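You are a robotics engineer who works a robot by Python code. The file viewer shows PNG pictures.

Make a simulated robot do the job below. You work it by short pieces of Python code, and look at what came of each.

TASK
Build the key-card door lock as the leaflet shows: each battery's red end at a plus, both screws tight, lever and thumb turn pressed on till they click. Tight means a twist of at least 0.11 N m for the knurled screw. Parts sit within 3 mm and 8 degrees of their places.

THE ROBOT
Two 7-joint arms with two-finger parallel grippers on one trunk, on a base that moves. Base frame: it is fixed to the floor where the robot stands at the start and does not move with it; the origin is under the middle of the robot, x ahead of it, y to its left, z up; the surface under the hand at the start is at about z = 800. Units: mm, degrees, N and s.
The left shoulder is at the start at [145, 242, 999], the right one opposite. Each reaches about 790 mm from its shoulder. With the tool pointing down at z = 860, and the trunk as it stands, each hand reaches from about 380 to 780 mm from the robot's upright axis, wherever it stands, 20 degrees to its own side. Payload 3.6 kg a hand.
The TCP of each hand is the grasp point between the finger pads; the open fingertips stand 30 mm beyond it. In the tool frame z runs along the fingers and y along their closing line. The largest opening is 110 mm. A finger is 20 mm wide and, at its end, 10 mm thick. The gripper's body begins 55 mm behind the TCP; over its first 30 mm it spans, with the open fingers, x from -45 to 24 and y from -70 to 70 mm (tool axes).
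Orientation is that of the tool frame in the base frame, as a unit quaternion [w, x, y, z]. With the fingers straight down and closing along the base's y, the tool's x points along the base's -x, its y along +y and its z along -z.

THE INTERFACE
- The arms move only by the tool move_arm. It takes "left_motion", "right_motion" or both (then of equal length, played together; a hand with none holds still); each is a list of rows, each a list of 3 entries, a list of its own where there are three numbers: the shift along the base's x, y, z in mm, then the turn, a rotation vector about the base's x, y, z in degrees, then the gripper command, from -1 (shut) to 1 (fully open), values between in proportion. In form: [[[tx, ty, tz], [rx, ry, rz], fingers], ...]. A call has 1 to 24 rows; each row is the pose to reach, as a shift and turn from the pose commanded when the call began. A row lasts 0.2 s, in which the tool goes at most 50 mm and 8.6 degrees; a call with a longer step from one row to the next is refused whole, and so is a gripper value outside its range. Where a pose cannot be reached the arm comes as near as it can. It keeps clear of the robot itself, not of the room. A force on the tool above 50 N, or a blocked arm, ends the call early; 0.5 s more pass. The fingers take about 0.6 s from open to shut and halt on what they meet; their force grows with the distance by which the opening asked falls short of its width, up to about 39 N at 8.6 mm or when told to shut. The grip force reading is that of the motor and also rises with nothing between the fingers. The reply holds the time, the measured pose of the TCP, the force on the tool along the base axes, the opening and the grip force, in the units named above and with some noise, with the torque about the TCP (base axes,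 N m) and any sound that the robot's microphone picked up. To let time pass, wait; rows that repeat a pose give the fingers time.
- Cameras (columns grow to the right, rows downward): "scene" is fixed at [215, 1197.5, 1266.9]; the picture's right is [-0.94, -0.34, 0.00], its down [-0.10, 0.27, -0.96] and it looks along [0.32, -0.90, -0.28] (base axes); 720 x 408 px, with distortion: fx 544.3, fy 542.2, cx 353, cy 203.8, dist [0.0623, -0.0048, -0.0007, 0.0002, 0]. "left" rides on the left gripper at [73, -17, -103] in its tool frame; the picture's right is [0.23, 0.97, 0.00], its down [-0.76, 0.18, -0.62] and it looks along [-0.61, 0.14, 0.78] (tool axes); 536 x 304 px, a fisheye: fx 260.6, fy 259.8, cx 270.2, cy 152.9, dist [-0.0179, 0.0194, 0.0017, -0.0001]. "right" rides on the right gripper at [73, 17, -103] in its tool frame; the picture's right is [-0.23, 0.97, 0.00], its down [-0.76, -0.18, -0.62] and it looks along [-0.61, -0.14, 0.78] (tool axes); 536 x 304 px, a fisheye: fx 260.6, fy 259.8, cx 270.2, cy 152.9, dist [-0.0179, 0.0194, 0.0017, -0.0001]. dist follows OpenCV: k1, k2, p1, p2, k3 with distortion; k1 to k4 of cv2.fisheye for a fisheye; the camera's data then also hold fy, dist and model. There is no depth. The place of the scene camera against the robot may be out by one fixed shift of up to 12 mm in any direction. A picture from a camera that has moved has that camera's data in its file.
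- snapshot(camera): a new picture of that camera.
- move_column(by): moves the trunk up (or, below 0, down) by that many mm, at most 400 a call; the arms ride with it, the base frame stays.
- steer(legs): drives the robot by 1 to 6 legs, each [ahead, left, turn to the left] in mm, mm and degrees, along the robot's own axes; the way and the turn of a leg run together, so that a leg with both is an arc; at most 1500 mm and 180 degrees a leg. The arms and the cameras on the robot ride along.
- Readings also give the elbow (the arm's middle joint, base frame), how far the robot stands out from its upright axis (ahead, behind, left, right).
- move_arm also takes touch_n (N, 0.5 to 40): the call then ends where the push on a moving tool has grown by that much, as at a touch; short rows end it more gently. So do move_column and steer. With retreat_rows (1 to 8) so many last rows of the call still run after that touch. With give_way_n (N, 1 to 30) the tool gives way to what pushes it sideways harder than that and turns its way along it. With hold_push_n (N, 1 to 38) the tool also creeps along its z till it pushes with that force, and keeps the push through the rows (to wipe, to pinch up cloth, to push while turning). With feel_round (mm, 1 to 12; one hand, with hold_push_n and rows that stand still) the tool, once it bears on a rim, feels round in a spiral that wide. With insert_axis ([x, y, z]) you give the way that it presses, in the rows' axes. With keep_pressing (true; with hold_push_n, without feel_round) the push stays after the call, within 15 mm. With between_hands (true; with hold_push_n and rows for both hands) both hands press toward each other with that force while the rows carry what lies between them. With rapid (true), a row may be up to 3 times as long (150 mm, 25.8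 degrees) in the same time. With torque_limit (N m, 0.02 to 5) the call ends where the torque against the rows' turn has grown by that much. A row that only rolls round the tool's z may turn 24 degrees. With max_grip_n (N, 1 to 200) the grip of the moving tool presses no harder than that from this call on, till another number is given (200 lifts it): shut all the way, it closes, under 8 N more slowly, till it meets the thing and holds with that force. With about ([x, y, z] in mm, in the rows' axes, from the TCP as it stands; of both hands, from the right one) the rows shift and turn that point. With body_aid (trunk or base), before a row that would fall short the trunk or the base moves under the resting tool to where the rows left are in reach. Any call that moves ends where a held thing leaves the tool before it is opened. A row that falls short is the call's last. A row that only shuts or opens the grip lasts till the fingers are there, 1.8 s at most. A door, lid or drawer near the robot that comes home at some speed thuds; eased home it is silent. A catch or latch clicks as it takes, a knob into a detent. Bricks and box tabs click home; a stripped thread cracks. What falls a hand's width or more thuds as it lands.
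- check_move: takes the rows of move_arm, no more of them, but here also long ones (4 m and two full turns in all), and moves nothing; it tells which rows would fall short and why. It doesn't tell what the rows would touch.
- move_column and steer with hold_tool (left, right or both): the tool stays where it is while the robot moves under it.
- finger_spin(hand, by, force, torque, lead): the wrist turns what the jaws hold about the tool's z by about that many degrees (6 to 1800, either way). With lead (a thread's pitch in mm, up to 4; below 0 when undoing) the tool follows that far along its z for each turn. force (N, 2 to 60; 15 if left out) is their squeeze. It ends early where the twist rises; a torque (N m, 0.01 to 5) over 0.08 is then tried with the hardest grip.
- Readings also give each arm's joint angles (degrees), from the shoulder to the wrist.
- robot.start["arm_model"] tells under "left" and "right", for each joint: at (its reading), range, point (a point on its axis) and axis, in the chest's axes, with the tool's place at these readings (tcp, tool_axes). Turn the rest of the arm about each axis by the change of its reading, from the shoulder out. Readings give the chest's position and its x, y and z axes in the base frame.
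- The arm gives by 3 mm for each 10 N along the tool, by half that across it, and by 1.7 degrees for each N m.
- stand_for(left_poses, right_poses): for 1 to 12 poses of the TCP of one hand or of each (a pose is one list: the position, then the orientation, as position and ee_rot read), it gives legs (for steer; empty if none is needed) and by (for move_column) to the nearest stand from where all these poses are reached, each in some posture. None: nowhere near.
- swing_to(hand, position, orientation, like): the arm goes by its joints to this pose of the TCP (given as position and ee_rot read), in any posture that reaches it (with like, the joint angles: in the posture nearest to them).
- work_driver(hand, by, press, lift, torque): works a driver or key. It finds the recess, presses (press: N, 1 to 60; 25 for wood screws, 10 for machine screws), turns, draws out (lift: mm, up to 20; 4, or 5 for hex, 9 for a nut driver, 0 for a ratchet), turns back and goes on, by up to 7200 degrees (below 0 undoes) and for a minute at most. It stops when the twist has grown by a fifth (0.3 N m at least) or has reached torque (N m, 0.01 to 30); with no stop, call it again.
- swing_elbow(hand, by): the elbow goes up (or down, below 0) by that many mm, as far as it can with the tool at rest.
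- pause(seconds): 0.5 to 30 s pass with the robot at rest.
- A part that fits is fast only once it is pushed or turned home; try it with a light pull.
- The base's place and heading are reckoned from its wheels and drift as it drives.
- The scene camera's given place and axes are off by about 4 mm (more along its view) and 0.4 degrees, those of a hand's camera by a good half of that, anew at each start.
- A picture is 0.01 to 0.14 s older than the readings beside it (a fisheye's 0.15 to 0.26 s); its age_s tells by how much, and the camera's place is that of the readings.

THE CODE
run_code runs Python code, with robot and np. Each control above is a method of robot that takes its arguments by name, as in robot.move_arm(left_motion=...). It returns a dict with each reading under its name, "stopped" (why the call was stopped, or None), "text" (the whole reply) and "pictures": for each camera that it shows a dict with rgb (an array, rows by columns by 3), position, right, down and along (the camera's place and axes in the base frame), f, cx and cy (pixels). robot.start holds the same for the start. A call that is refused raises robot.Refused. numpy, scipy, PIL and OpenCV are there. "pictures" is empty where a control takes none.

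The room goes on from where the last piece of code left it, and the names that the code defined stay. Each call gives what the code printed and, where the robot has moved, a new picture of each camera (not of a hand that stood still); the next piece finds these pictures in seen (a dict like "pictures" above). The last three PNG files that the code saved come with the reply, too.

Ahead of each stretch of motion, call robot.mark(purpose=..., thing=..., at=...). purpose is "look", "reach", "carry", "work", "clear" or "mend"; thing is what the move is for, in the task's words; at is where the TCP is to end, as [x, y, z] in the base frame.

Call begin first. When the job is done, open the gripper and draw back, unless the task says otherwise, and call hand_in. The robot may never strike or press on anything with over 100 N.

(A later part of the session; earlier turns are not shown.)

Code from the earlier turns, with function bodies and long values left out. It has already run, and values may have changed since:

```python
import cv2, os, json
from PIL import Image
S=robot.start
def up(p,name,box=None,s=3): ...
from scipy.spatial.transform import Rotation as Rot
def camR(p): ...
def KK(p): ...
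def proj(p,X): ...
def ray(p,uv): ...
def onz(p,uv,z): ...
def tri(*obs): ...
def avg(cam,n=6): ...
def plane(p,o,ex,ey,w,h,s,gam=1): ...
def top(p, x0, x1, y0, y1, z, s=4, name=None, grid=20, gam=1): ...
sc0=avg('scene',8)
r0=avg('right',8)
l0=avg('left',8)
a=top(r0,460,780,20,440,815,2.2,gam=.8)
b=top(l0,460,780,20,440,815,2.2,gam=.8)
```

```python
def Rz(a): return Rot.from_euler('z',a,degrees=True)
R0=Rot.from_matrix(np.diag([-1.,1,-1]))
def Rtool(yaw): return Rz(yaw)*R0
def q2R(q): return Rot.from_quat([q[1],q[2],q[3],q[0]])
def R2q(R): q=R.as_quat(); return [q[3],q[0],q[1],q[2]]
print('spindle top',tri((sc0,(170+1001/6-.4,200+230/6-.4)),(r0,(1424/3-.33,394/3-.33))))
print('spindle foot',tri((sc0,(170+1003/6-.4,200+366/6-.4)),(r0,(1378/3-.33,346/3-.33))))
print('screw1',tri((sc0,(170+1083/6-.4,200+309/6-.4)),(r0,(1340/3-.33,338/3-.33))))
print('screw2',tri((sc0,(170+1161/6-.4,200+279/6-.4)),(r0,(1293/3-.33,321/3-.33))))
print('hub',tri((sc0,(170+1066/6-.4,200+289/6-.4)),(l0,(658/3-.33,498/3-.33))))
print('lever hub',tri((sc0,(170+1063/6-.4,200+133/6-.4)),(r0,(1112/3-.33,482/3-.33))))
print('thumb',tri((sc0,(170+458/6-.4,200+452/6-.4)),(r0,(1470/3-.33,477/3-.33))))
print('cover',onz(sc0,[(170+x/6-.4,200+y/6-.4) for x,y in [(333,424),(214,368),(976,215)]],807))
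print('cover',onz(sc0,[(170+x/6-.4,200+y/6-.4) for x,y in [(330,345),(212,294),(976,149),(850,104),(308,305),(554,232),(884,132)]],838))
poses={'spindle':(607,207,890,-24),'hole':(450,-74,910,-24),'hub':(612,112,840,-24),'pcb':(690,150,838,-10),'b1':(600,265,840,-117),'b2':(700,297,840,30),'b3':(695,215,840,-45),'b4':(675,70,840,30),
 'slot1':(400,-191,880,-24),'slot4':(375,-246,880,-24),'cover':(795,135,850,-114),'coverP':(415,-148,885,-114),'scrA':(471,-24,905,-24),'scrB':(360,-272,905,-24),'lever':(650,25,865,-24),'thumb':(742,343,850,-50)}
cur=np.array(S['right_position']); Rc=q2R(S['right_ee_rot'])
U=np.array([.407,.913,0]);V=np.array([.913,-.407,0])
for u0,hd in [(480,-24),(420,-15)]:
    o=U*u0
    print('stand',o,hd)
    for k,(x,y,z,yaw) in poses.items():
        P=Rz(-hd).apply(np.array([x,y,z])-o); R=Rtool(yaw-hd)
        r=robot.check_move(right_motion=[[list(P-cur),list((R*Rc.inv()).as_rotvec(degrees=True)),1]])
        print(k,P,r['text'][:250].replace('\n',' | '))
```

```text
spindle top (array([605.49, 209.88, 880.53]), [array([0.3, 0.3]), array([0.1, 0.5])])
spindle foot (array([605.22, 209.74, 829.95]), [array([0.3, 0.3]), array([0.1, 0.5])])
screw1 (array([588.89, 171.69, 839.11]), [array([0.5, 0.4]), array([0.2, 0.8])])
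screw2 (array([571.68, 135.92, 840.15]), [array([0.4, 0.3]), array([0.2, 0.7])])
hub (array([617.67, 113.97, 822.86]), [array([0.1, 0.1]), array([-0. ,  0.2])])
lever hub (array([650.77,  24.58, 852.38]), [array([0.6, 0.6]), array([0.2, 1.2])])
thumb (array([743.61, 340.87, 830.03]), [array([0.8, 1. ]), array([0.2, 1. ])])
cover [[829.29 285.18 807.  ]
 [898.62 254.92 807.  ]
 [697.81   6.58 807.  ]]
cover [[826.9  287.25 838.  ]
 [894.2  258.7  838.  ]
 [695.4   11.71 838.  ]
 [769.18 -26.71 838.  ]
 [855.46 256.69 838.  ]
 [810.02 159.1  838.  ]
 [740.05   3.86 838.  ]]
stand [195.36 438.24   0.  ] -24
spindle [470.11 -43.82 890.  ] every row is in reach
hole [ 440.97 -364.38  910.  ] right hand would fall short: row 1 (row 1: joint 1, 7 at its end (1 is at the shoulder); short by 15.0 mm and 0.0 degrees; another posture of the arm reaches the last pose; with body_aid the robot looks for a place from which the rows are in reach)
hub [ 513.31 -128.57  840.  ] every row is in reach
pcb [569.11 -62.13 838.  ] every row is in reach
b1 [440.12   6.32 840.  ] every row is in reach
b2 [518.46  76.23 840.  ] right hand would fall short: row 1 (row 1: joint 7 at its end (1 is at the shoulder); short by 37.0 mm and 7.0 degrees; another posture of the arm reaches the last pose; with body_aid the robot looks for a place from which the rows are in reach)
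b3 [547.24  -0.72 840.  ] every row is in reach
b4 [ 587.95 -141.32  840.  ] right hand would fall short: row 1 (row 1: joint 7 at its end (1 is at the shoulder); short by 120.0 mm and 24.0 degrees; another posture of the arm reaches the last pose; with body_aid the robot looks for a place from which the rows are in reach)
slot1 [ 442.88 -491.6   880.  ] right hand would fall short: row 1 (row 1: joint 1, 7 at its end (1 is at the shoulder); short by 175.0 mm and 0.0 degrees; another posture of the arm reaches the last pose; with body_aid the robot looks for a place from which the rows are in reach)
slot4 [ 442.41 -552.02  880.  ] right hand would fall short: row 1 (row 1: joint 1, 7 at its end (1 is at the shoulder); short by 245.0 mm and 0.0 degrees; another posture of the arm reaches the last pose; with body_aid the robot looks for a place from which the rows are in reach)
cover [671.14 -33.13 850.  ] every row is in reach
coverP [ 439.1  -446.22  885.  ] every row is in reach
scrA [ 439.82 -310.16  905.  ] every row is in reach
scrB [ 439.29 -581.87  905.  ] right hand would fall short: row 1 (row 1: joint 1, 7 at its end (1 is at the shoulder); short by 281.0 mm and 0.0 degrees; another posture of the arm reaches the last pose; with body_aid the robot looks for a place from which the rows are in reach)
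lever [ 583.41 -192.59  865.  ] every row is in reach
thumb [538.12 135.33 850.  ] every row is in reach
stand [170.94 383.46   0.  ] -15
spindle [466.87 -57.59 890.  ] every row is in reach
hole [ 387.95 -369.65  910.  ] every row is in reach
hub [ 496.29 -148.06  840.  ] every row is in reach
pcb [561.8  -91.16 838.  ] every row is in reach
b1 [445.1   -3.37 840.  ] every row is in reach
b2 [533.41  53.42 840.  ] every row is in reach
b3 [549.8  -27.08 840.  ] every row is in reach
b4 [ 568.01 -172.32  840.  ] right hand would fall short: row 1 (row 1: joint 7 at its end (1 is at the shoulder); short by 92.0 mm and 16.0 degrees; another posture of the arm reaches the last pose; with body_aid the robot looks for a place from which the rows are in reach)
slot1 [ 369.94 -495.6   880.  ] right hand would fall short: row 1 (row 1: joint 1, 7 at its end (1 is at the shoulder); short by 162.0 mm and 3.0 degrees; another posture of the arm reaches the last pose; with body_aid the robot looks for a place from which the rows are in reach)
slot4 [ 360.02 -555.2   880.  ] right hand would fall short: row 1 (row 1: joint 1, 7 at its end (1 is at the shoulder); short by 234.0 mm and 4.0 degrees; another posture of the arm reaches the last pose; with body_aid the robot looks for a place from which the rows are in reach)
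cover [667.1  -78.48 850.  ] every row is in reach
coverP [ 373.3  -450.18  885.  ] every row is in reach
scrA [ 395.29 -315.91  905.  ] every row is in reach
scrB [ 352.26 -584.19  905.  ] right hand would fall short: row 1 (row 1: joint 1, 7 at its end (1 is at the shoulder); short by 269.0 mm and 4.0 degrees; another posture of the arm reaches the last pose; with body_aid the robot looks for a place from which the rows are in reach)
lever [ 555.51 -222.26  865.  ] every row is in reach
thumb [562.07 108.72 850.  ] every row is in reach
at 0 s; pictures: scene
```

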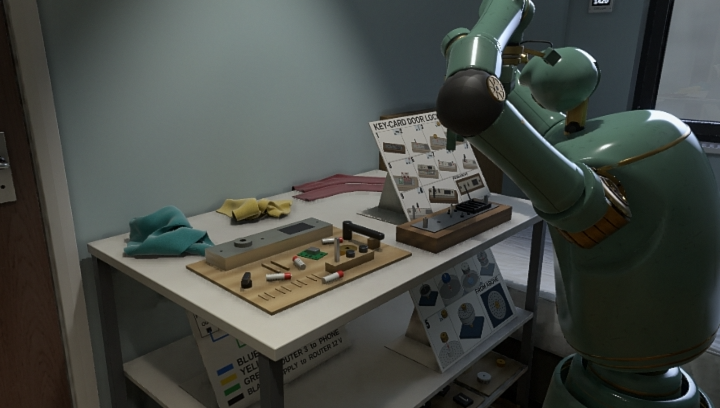

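```python
from scipy.optimize import least_squares
AM=S['arm_model']
def rodr(a,t):
    a=np.asarray(a,float);a=a/np.linalg.norm(a);K=np.array([[0,-a[2],a[1]],[a[2],0,-a[0]],[-a[1],a[0],0]]);return np.eye(3)+np.sin(t)*K+(1-np.cos(t))*K@K
def fk(h,q,st=S):
    m=AM[h];R=np.eye(3);t=np.zeros(3);el=None
    for i in range(7):
        Ri=rodr(m['axis'][i],np.radians(q[i]-m['at'][i]));p=np.array(m['point'][i])
        if i==3: el=R@p+t
        t=R@(p-Ri@p)+t;R=R@Ri
    C=np.array(st['chest axes']).T;c=np.array(st['chest position'])
    return C@(R@np.array(m['tcp'])+t)+c, C@R@np.array(m['tool_axes']), C@el+c
print(fk('right',S['right_joint angles']))
def ik(h,P,R,q0,st=S,w=0.02):
    lo,hi=np.array(AM[h]['range']).T
    Rm=R.as_matrix()
    def f(q):
        p,r,e=fk(h,q,st)
        return np.r_[p-P,200*cv2.Rodrigues(r@Rm.T)[0].ravel(),w*20*((q-(lo+hi)/2)/((hi-lo)/2))**4]
    s=least_squares(f,np.clip(q0,lo+.1,hi-.1),bounds=(lo,hi),max_nfev=60)
    return s.x,np.linalg.norm(s.fun[:6]),fk(h,s.x,st)[2]
import time
rng=np.random.default_rng(0)
lo,hi=np.array(AM['right']['range']).T
u0,hd=450,-24;o=U*u0
t=time.time()
for k in ['spindle','slot4','b4']:
    x,y,z,yaw=poses[k]
    for dy in [0,180]:
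        P=Rz(-hd).apply(np.array([x,y,z])-o); R=Rtool(yaw-hd+dy); sols=[]
        for i in range(10):
            q,e,el=ik('right',P,R,rng.uniform(lo,hi))
            if e<1 and not any(np.abs(q-s).max()<15 for s in sols): sols.append(q);print(k,dy,q.round(),el.round())
print(time.time()-t)
```

```text
(array([ 425.41,  -94.58, 1063.22]), array([[-0.75,  0.  , -0.66],
       [ 0.  ,  1.  ,  0.  ],
       [ 0.66,  0.  , -0.75]]), array([ 363.33, -368.75, 1184.01]))
spindle 0 [ 106.   12.  -79.  131.  163.  159. -144.] [ 456. -276.  979.]
spindle 0 [ 123.   13.  -92.  131. -163.  128. -110.] [ 449. -282. 1062.]
spindle 180 [ 129.    8. -111.   77.  -71.  119.   21.] [ 445. -255. 1088.]
slot4 0 [120.  -0.  91. 125.  66. 136.   8.] [ 454. -268. 1048.]
slot4 0 [145.   3. 106. 125.  75.  98.  20.] [ 406. -287. 1166.]
slot4 0 [ -29.   60.   71.  125. -127.   87.  161.] [  52. -525.  906.]
slot4 0 [   7.   49.   55.  125. -153.  120.  138.] [ 119. -493.  814.]
slot4 0 [-64.  63.  91. 125. 103. -65.  27.] [  30. -532.  988.]
slot4 180 [ 111.   -3.   86.   76.  -83. -130.  147.] [ 458. -255. 1004.]
slot4 180 [ 139.    5.  126.   76. -133. -106.  160.] [ 426. -293. 1129.]
slot4 180 [132.   1. 115.  76. -11. 110. -97.] [ 440. -274. 1099.]
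b4 0 [ -40.  138.   49.  115.  -99.   27. -167.] [ 370. -432. 1105.]
b4 0 [ 136.   44. -125.  115. -102.   32. -168.] [ 370. -440. 1089.]
b4 0 [ 54.   4.  -8. 115. 163. 143. 103.] [ 341. -258.  755.]
b4 0 [ 121.   49. -106.  115.   93.  -46.   29.] [ 369. -458. 1033.]
b4 0 [-30. 146.  36. 115.  99. -14.  22.] [ 369. -399. 1150.]
b4 0 [  65.   32.  -33.  115. -151.  104.  148.] [ 355. -392.  821.]
b4 0 [  86.   46.  -62.  115. -130.   76.  169.] [ 363. -449.  913.]
b4 180 [ 125.   -5. -129.   51. -116.  146.  -68.] [ 448. -190. 1060.]
2.137946128845215
at 0 s; pictures: none, as the robot has not moved
```

```python
def fk(h,q,st=S):
    m=AM[h];R=np.eye(3);t=np.zeros(3);el=None
    for i in range(7):
        Ri=rodr(m['axis'][i],np.radians(q[i]-m['at'][i]));p=np.array(m['point'][i])
        if i==3: el=R@p+t
        t=R@(p-Ri@p)+t;R=R@Ri
    C=np.array(st['chest axes']).T;c=np.array(st['chest position'])
    return C@(R@np.array(m['tcp'])+t)+c, C@R@np.array(m['tool_axes']).T, C@el+c
print(fk('right',S['right_joint angles']))
def scan(h,u0,hd,dy=0,v0=0):
    o=U*u0+V*v0;print(h,u0,hd,dy)
    for k,(x,y,z,yaw) in poses.items():
        P=Rz(-hd).apply(np.array([x,y,z])-o); R=Rtool(yaw-hd+dy)
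        q,e,el=ik(h,P,R,np.array([120,35,-80,90,-93,124,-142-dy*(1 if h=='right' else -1)]))
        print(' ',k,round(e,1),q.round(),el.round())
scan('right',450,-24);scan('right',450,-24,-180);scan('right',400,0)
```

```text
(array([ 425.41,  -94.58, 1063.22]), array([[-1.,  0., -0.],
       [ 0.,  1.,  0.],
       [ 0.,  0., -1.]]), array([ 363.33, -368.75, 1184.01]))
right 450 -24 0
  spindle 0.0 [ 128.   16.  -94.  107. -106.  104. -123.] [ 439. -301. 1090.]
  hole 0.0 [ 142.   75. -104.  126. -116.  123. -172.] [ 240. -536. 1048.]
  hub 0.0 [ 120.   30.  -96.  109. -115.  104. -135.] [ 425. -374. 1044.]
  pcb 0.0 [ 124.   15. -103.   88. -106.   98. -153.] [ 447. -292. 1064.]
  b1 0.0 [ 119.    7.  -92.  107. -115.  104.  -21.] [ 455. -252. 1044.]
  b2 19.2 [ 133.   -8. -111.   82.  -90.   82. -172.] [ 431. -172. 1106.]
  b3 0.0 [ 119.    6.  -95.   84. -114.  105. -115.] [ 456. -245. 1042.]
  b4 51.0 [ 146.   19. -132.  105.  -90.   63. -172.] [ 403. -323. 1156.]
  slot1 60.4 [ 170.   81. -144.  119. -123.  112. -172.] [ 200. -546. 1045.]
  slot4 55.4 [  22.  129.  -22.  118.  -90.   65. -172.] [ 166. -490. 1188.]
  cover 0.0 [ 118.   -3.  -97.   44. -115.  109.  -79.] [ 453. -193. 1035.]
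  coverP 0.0 [ 137.   87. -102.  120. -126.  127. -101.] [ 190. -551. 1014.]
  scrA 0.0 [ 135.   68.  -98.  129. -113.  118. -158.] [ 279. -518. 1057.]
  scrB 73.0 [  25.  132.  -25.  116.  -90.   63. -172.] [ 155. -482. 1199.]
  lever 0.0 [ 125.   35. -100.   95. -112.  106. -154.] [ 411. -395. 1063.]
  thumb 0.0 [ 119.  -21.  -95.   51. -113.  108. -116.] [ 422. -100. 1040.]
right 450 -24 -180
  spindle 0.0 [ 128.   16.  -94.  107. -107.  105.   56.] [ 439. -301. 1089.]
  hole 0.0 [ 134.   76.  -95.  126. -119.  126.    7.] [ 243. -536. 1038.]
  hub 0.0 [ 120.   30.  -96.  109. -115.  104.   45.] [ 425. -374. 1044.]
  pcb 0.0 [ 121.   15.  -99.   88. -111.  101.   26.] [ 449. -295. 1052.]
  b1 0.0 [ 105.    6.  -79.  107. -137.  127.  147.] [ 458. -247.  974.]
  b2 0.0 [ 123.   -7.  -99.   75. -107.  100.   -4.] [ 445. -172. 1058.]
  b3 0.0 [ 119.    6.  -95.   84. -114.  105.   65.] [ 456. -245. 1042.]
  b4 0.0 [ 124.   26. -103.   91. -109.  100.  -22.] [ 432. -353. 1059.]
  slot1 0.0 [ 131.   90.  -97.  114. -130.  128.  -21.] [ 176. -553. 1006.]
  slot4 0.0 [ 133.   92.  -99.  104. -135.  130.  -35.] [ 163. -554. 1001.]
  cover 0.0 [ 116.   -3.  -93.   44. -120.  112.  100.] [ 454. -194. 1028.]
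  coverP 0.0 [ 138.   87. -103.  120. -126.  127.   79.] [ 190. -551. 1014.]
  scrA 0.0 [ 132.   68.  -94.  129. -115.  120.   21.] [ 282. -518. 1050.]
  scrB 0.0 [ 133.   92.  -94.   98. -141.  138.  -46.] [ 164. -554. 1004.]
  lever 0.0 [ 126.   35. -101.   95. -111.  105.   26.] [ 411. -395. 1064.]
  thumb 0.0 [ 119.  -21.  -95.   51. -113.  108.   63.] [ 422. -100. 1039.]
right 400 0 0
  spindle 0.0 [ 124.   45.  -88.  127. -113.  114. -111.] [ 381. -440. 1057.]
  hole 0.0 [  81.  128.  -49.  139.  -99.  106. -172.] [   4. -501. 1102.]
  hub 0.0 [ 123.   63.  -97.  130. -118.  109. -124.] [ 309. -506. 1030.]
  pcb 0.0 [ 123.   49. -100.  112. -115.  104. -140.] [ 368. -457. 1043.]
  b1 0.0 [ 111.   33.  -84.  126. -125.  116.   -9.] [ 422. -388. 1005.]
  b2 0.0 [ 129.   22. -108.  100. -102.   92. -163.] [ 432. -332. 1087.]
  b3 0.0 [ 119.   38.  -95.  108. -118.  107.  -99.] [ 406. -411. 1035.]
  b4 26.1 [ 160.   48. -147.  121.  -96.   72. -172.] [ 308. -464. 1148.]
  slot1 45.5 [  56.  146.  -64.  133.  -90.   63. -172.] [  13. -436. 1205.]
  slot4 66.7 [  52.  147.  -70.  128.  -91.   54. -172.] [  26. -434. 1215.]
  cover 0.0 [ 120.   38.  -98.   83. -117.  108.  -57.] [ 406. -410. 1040.]
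  coverP 0.0 [ 116.  128.  -76.  131. -130.  135. -112.] [ -24. -504.  990.]
  scrA 1.2 [  87.  112.  -46.  144. -106.  118. -159.] [  63. -538. 1056.]
  scrB 85.7 [  54.  147.  -70.  124.  -95.   59. -172.] [  17. -434. 1210.]
  lever 0.0 [ 132.   71. -104.  118. -118.  113. -147.] [ 267. -527. 1038.]
  thumb 0.0 [ 120.   13.  -95.   83. -115.  107.  -94.] [ 452. -282. 1045.]
at 0 s; pictures: none, as the robot has not moved
```

```python
t=time.time(); l1=avg('left',16); print(time.time()-t)
def dec(im,sig,k=0.003):
    im=np.asarray(im,np.float32); pad=16
    a=np.pad(im,((pad,pad),(pad,pad),(0,0)),mode='reflect')
    fy=np.fft.fftfreq(a.shape[0])[:,None];fx=np.fft.fftfreq(a.shape[1])[None]
    H=np.exp(-2*np.pi**2*sig**2*(fx**2+fy**2));G=H*(1+k)/(H*H+k)
    o=np.real(np.fft.ifft2(np.fft.fft2(a,axes=(0,1))*G[...,None],axes=(0,1)))
    return np.clip(o[pad:-pad,pad:-pad],0,255)
print(l1['rgbf'][196:212,358,1]); print(r0['rgbf'][176:190,290,1])
up(dec(l1['rgbf'],1.1).astype(np.uint8),'a.png',(0,0,400,230),4)
print(tri((sc0,(350+133/7,100+155/7)),(l0,(165/3,727/3))))
```

```text
4.1528637409210205
[224.44 225.19 221.5  204.5  170.75 126.19  82.75  57.19  50.69  51.62  50.06  44.38  37.56  35.25  35.38  36.12]
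[159.88 159.62 160.12 159.62 158.75 158.88 163.25 157.   113.5   23.5   29.38  34.38  35.5   37.62]
(array([ 660.03, -165.99, 1069.92]), [array([0., 0.]), array([-0. ,  0.1])])
at 0 s; pictures: a.png
```

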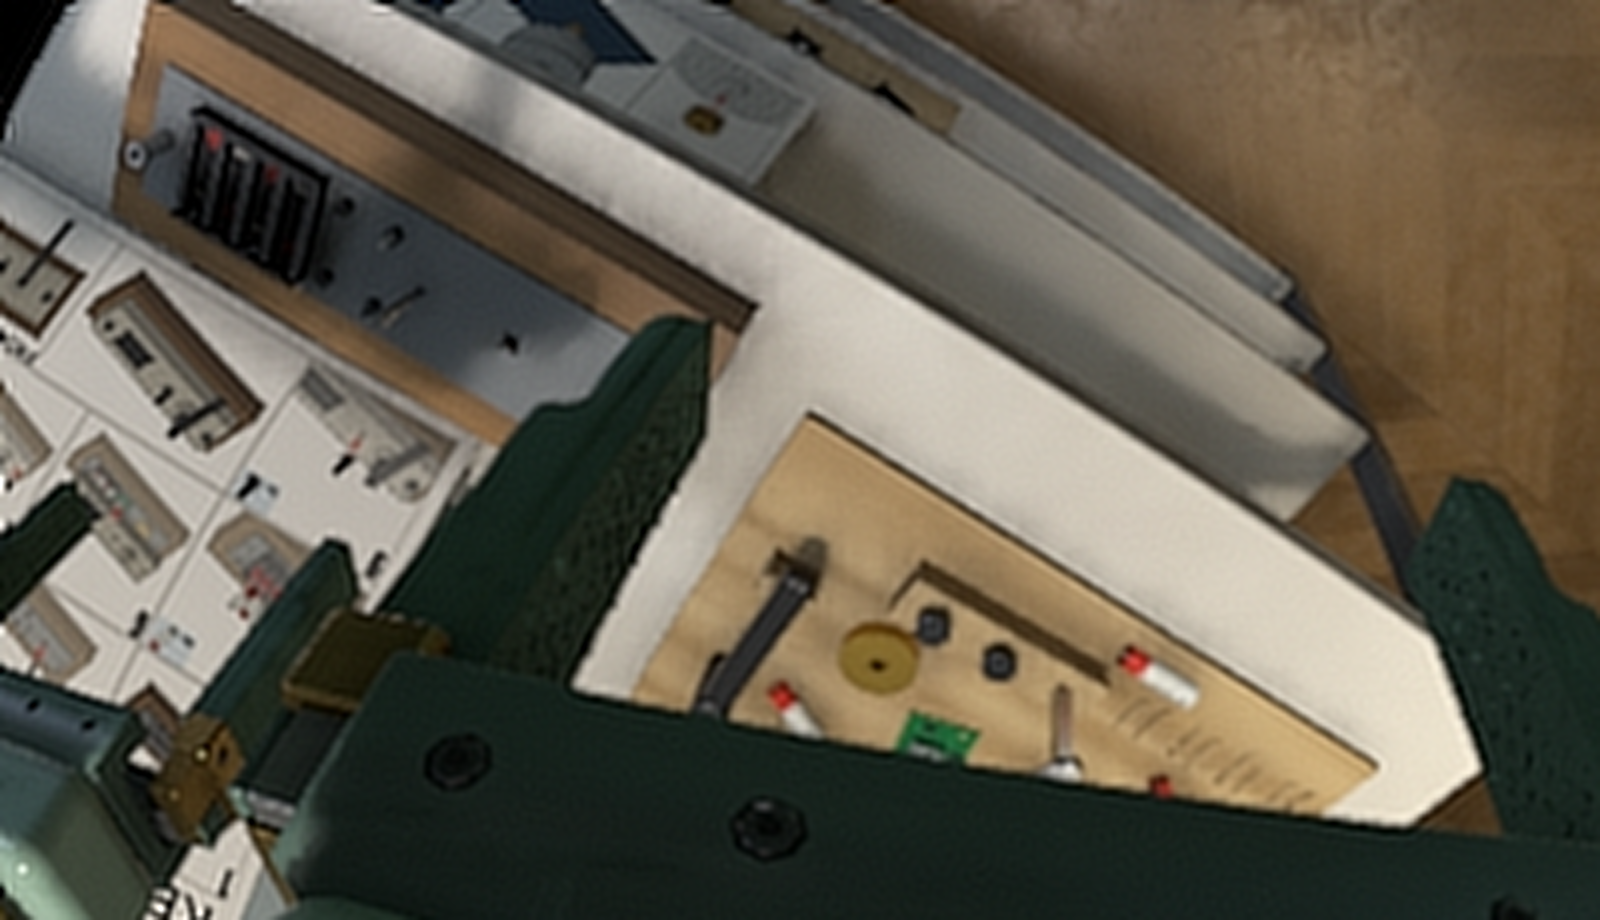

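```python
BL=onz(r0,(812/3,295/3),801); BR=onz(r0,(160/3,247/3),801); TL=np.array([660.,-166,1070])
print(BL,BR)
ex=(BR-BL)/np.linalg.norm(BR-BL); ey=BL-TL; ey-=ex*(ey@ex); Hh=np.linalg.norm(ey); ey/=Hh; W=np.linalg.norm(BR-BL); print(W,Hh)
LO=BL-ey*Hh; LEX,LEY=ex,ey
Image.fromarray(plane(r0,LO,ex,ey,W+10,Hh,4,.8)).save('a.png')
Image.fromarray(plane(sc0,LO,ex,ey,W+10,Hh,4,.8)).save('b.png')
```

```text
[ 529.13 -118.25  801.  ] [ 374.8  -505.39  801.  ]
416.77109741319526 302.9041183646556
at 0 s; pictures: a.png, b.png
```

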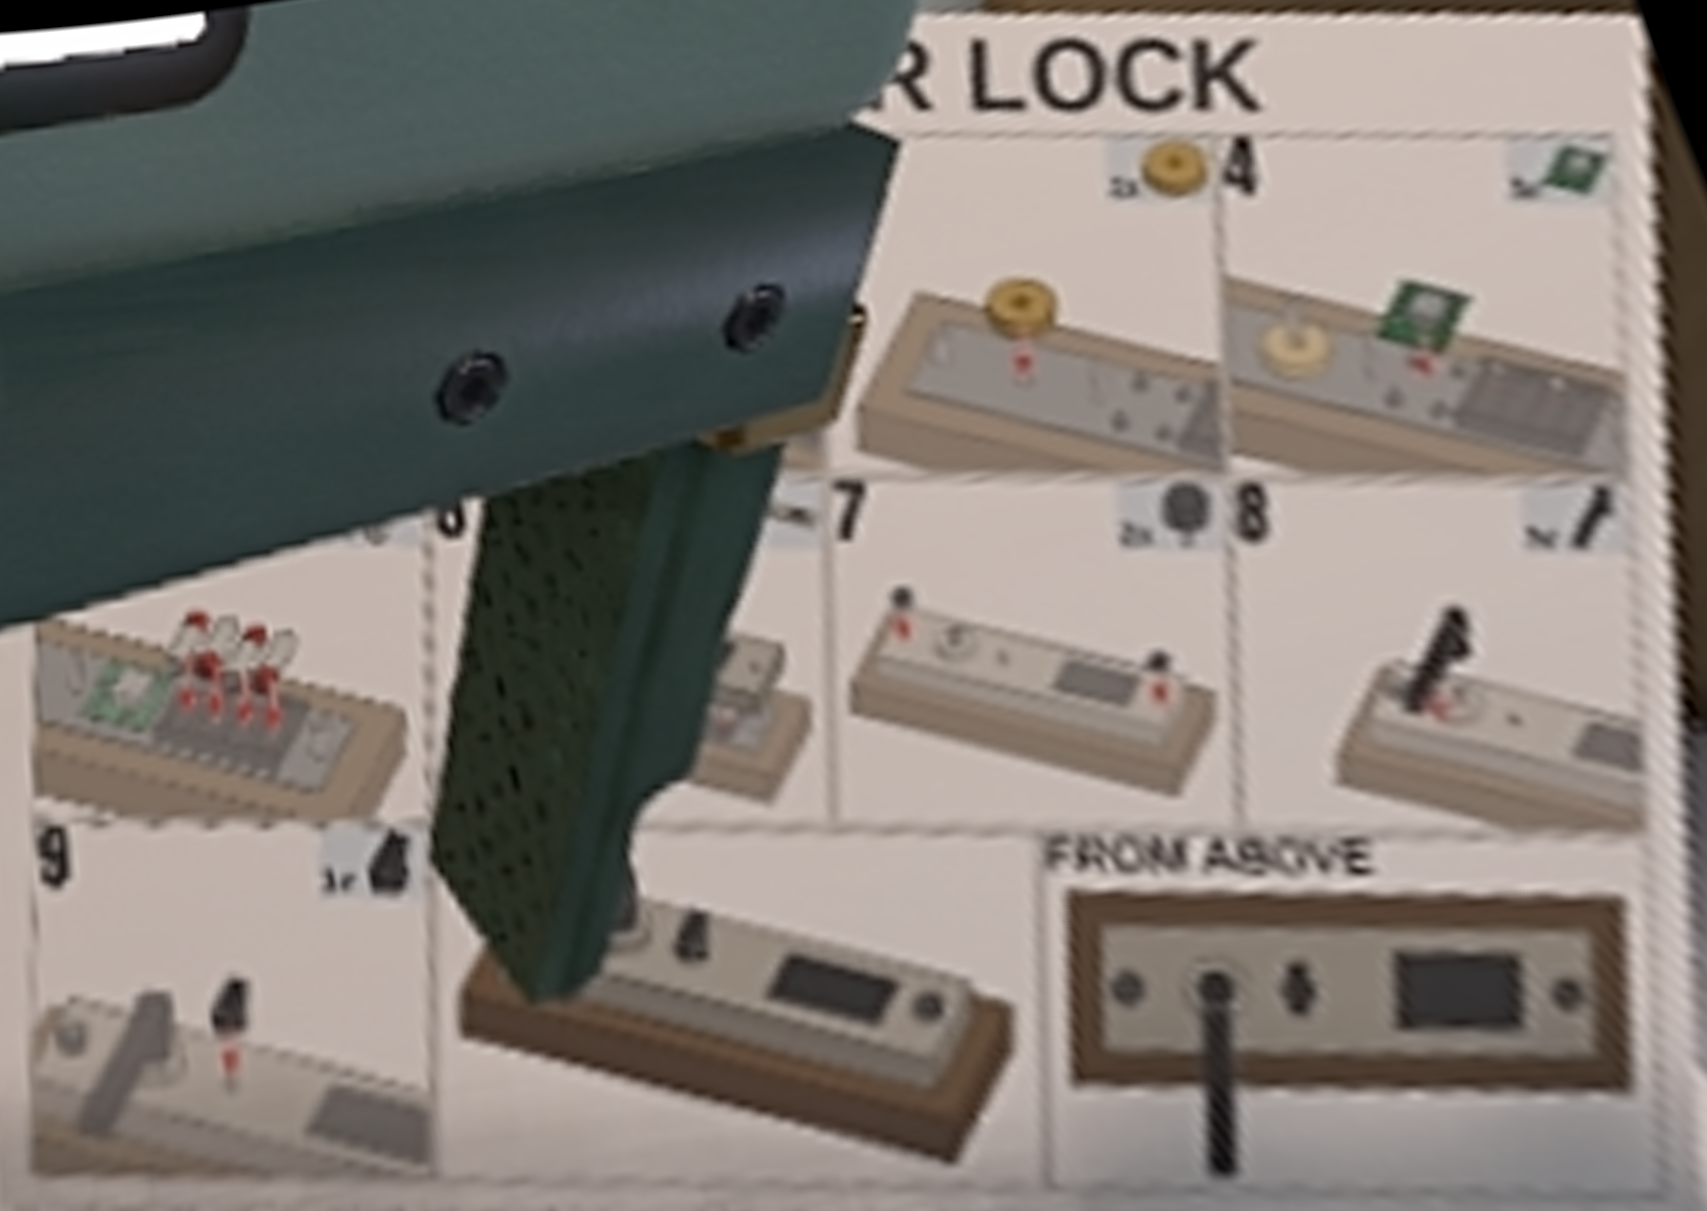

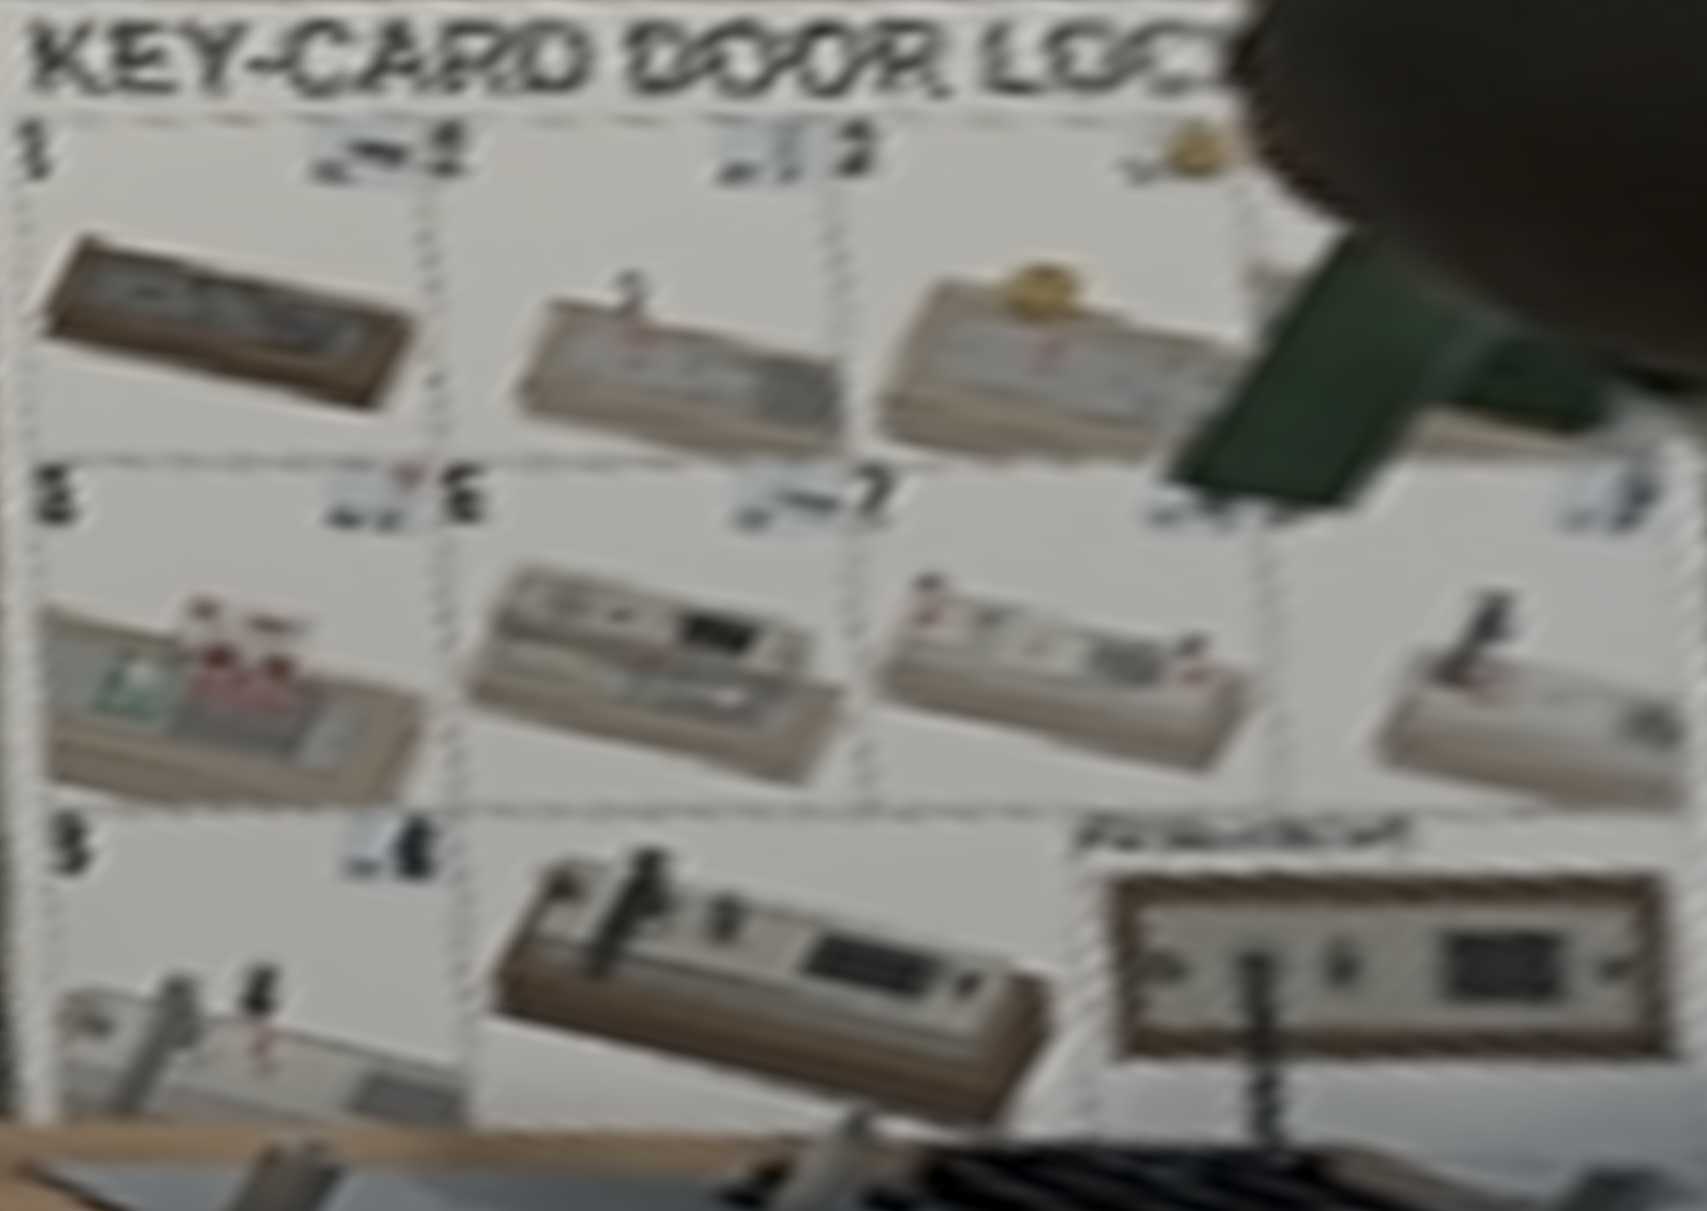

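```python
D=U*450-np.array([3.7,.6,0]); th=-24.1
d=Rz(-0.1-th/2).apply(D)/(np.sin(np.radians(th/2))/np.radians(th/2)); print(d)
robot.mark(purpose='reach',thing='spindle',at=[float(a) for a in U*450+Rz(-24).apply([424,-96,1062])])
st=robot.steer(legs=[[float(d[0]),float(d[1]),th]])
print(st['text'])
r1=avg('right',6); l1=avg('left',10); sc1=avg('scene',4)
up(r1,'a.png',None,3)
```

```text
[ 91.29 441.77   0.  ]
clock: 3.0
left_position: [527.0, 428.4, 1130.4]
left_ee_rot: [-0.001, 0.206, 0.979, -0.001]
left_contact_force: [0.4, 0.1, 0.0]
left_moment: [0.03, -0.02, -0.03]
left_grip_width: 110.2
left_grasp_force: 0.0
left_joint angles: [154.5, 38.0, -67.5, 114.9, -91.8, 146.6, -142.2]
left_elbow: [647.6, 657.6, 1191.5]
right_position: [528.8, 153.9, 1062.7]
right_ee_rot: [-0.001, 0.208, 0.978, 0.0]
right_contact_force: [-0.3, 1.1, 0.7]
right_moment: [-0.01, 0.03, 0.01]
right_grip_width: 110.0
right_grasp_force: 0.1
right_joint angles: [150.6, 29.4, -87.4, 106.7, -93.2, 124.5, -141.8]
right_elbow: [362.6, -70.6, 1183.8]
trunk travel left (down, up): [-120.0, 644.0]
robot x, y, heading: [177.3, 414.0, -23.8]
stands out: [485.0, 277.0, 484.0, 428.0]
chest position: [295.3, 362.2, 1006.9]
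chest axes: [[0.855, -0.38, -0.353], [0.4061, 0.9138, -0.0003], [0.3227, -0.143, 0.9356]]
at 3 s; pictures: scene, right, left, a.png
```

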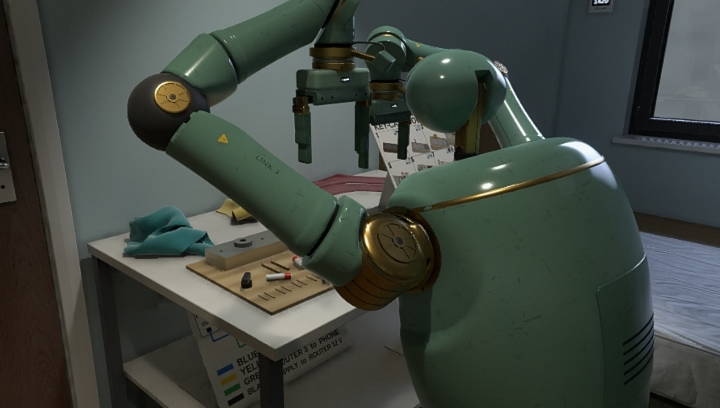

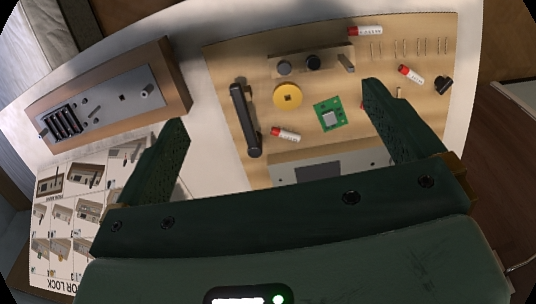

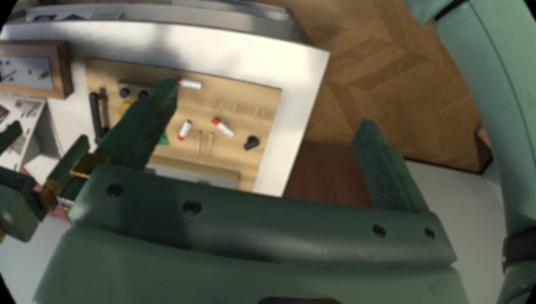

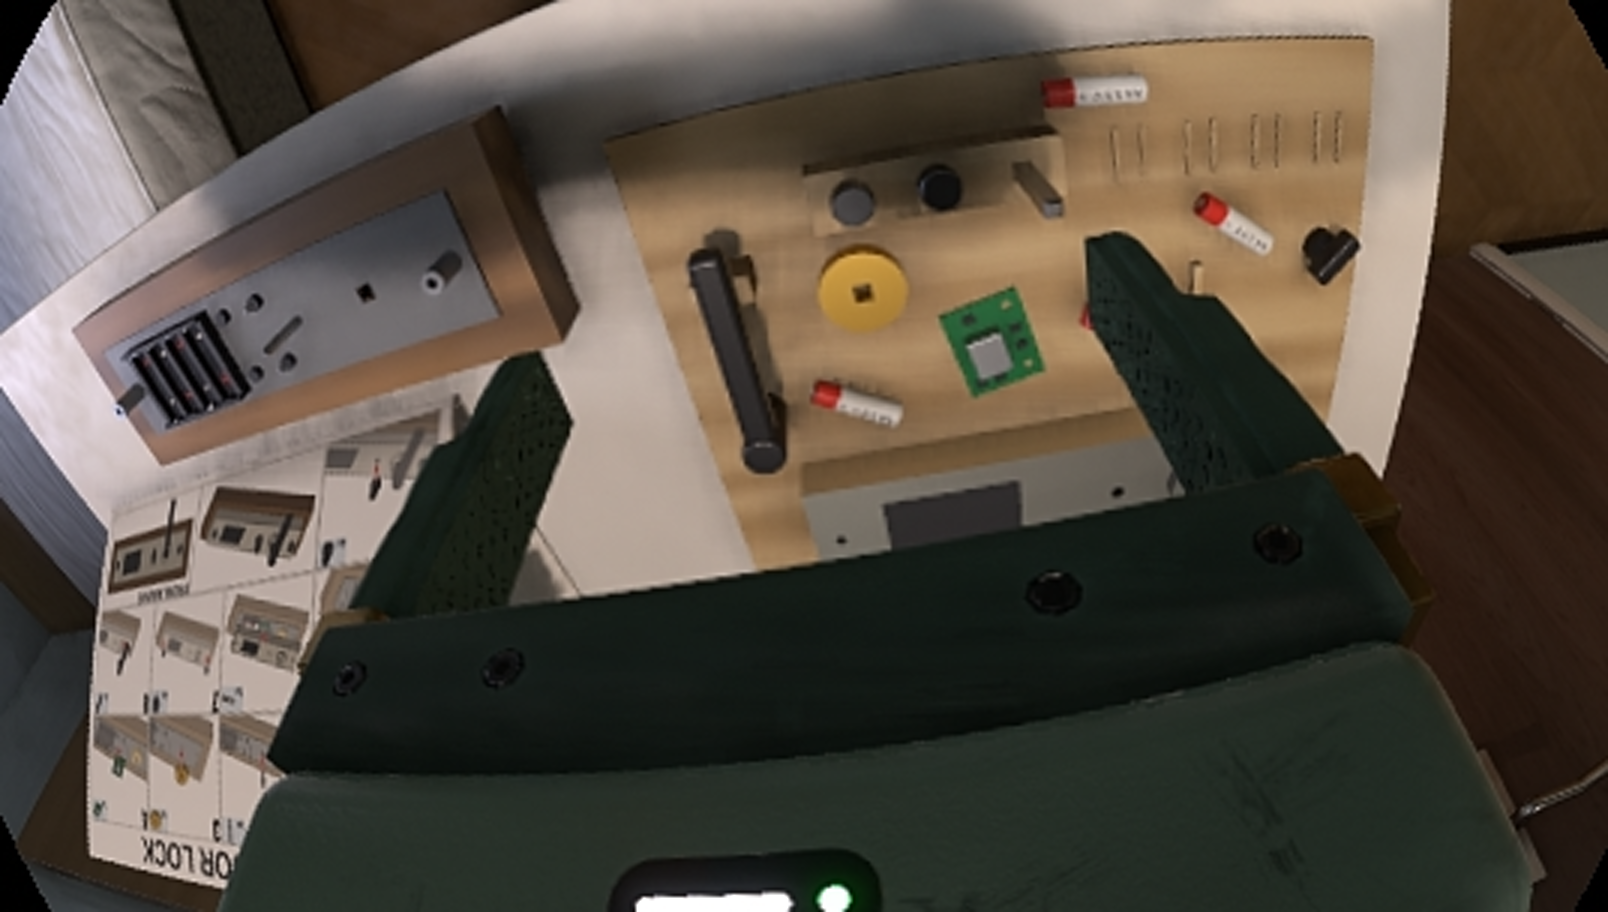

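```python
W2B=Rz(-24); B2W=Rz(24)
def wf(p):
    q=dict(p)
    for k in ['position','right','down','along']: q[k]=B2W.apply(p[k])
    return q
R0w,R1w,L1w,SCw=wf(r0),wf(r1),wf(l1),wf(sc0)
top(R1w,390,700,230,660,815,4,'a.png',gam=.8)
a=top(R1w,370,510,-150,220,843,4,gam=.7); b=top(R0w,370,510,-150,220,843,4,gam=.7)
Image.fromarray(np.vstack([a,b])).save('b.png')
ss=[robot.snapshot(camera='right') for i in range(5)]
print(ss[0]['text']); print([k for k in ss[0]])
for s in ss: print(s['pictures']['right']['position'],s['pictures']['right']['along']*100, s.get('right_position'))
```

```text
taken
['stopped', 'text', 'taken', 'pictures']
[ 467.6  200.7 1166.1] [ 49.47 -37.57 -78.36] None
[ 467.6  200.7 1166.1] [ 49.47 -37.57 -78.36] None
[ 467.6  200.7 1166.1] [ 49.47 -37.57 -78.36] None
[ 467.6  200.7 1166.1] [ 49.47 -37.57 -78.36] None
[ 467.6  200.7 1166.1] [ 49.47 -37.57 -78.36] None
at 3 s; pictures: a.png, b.png
```

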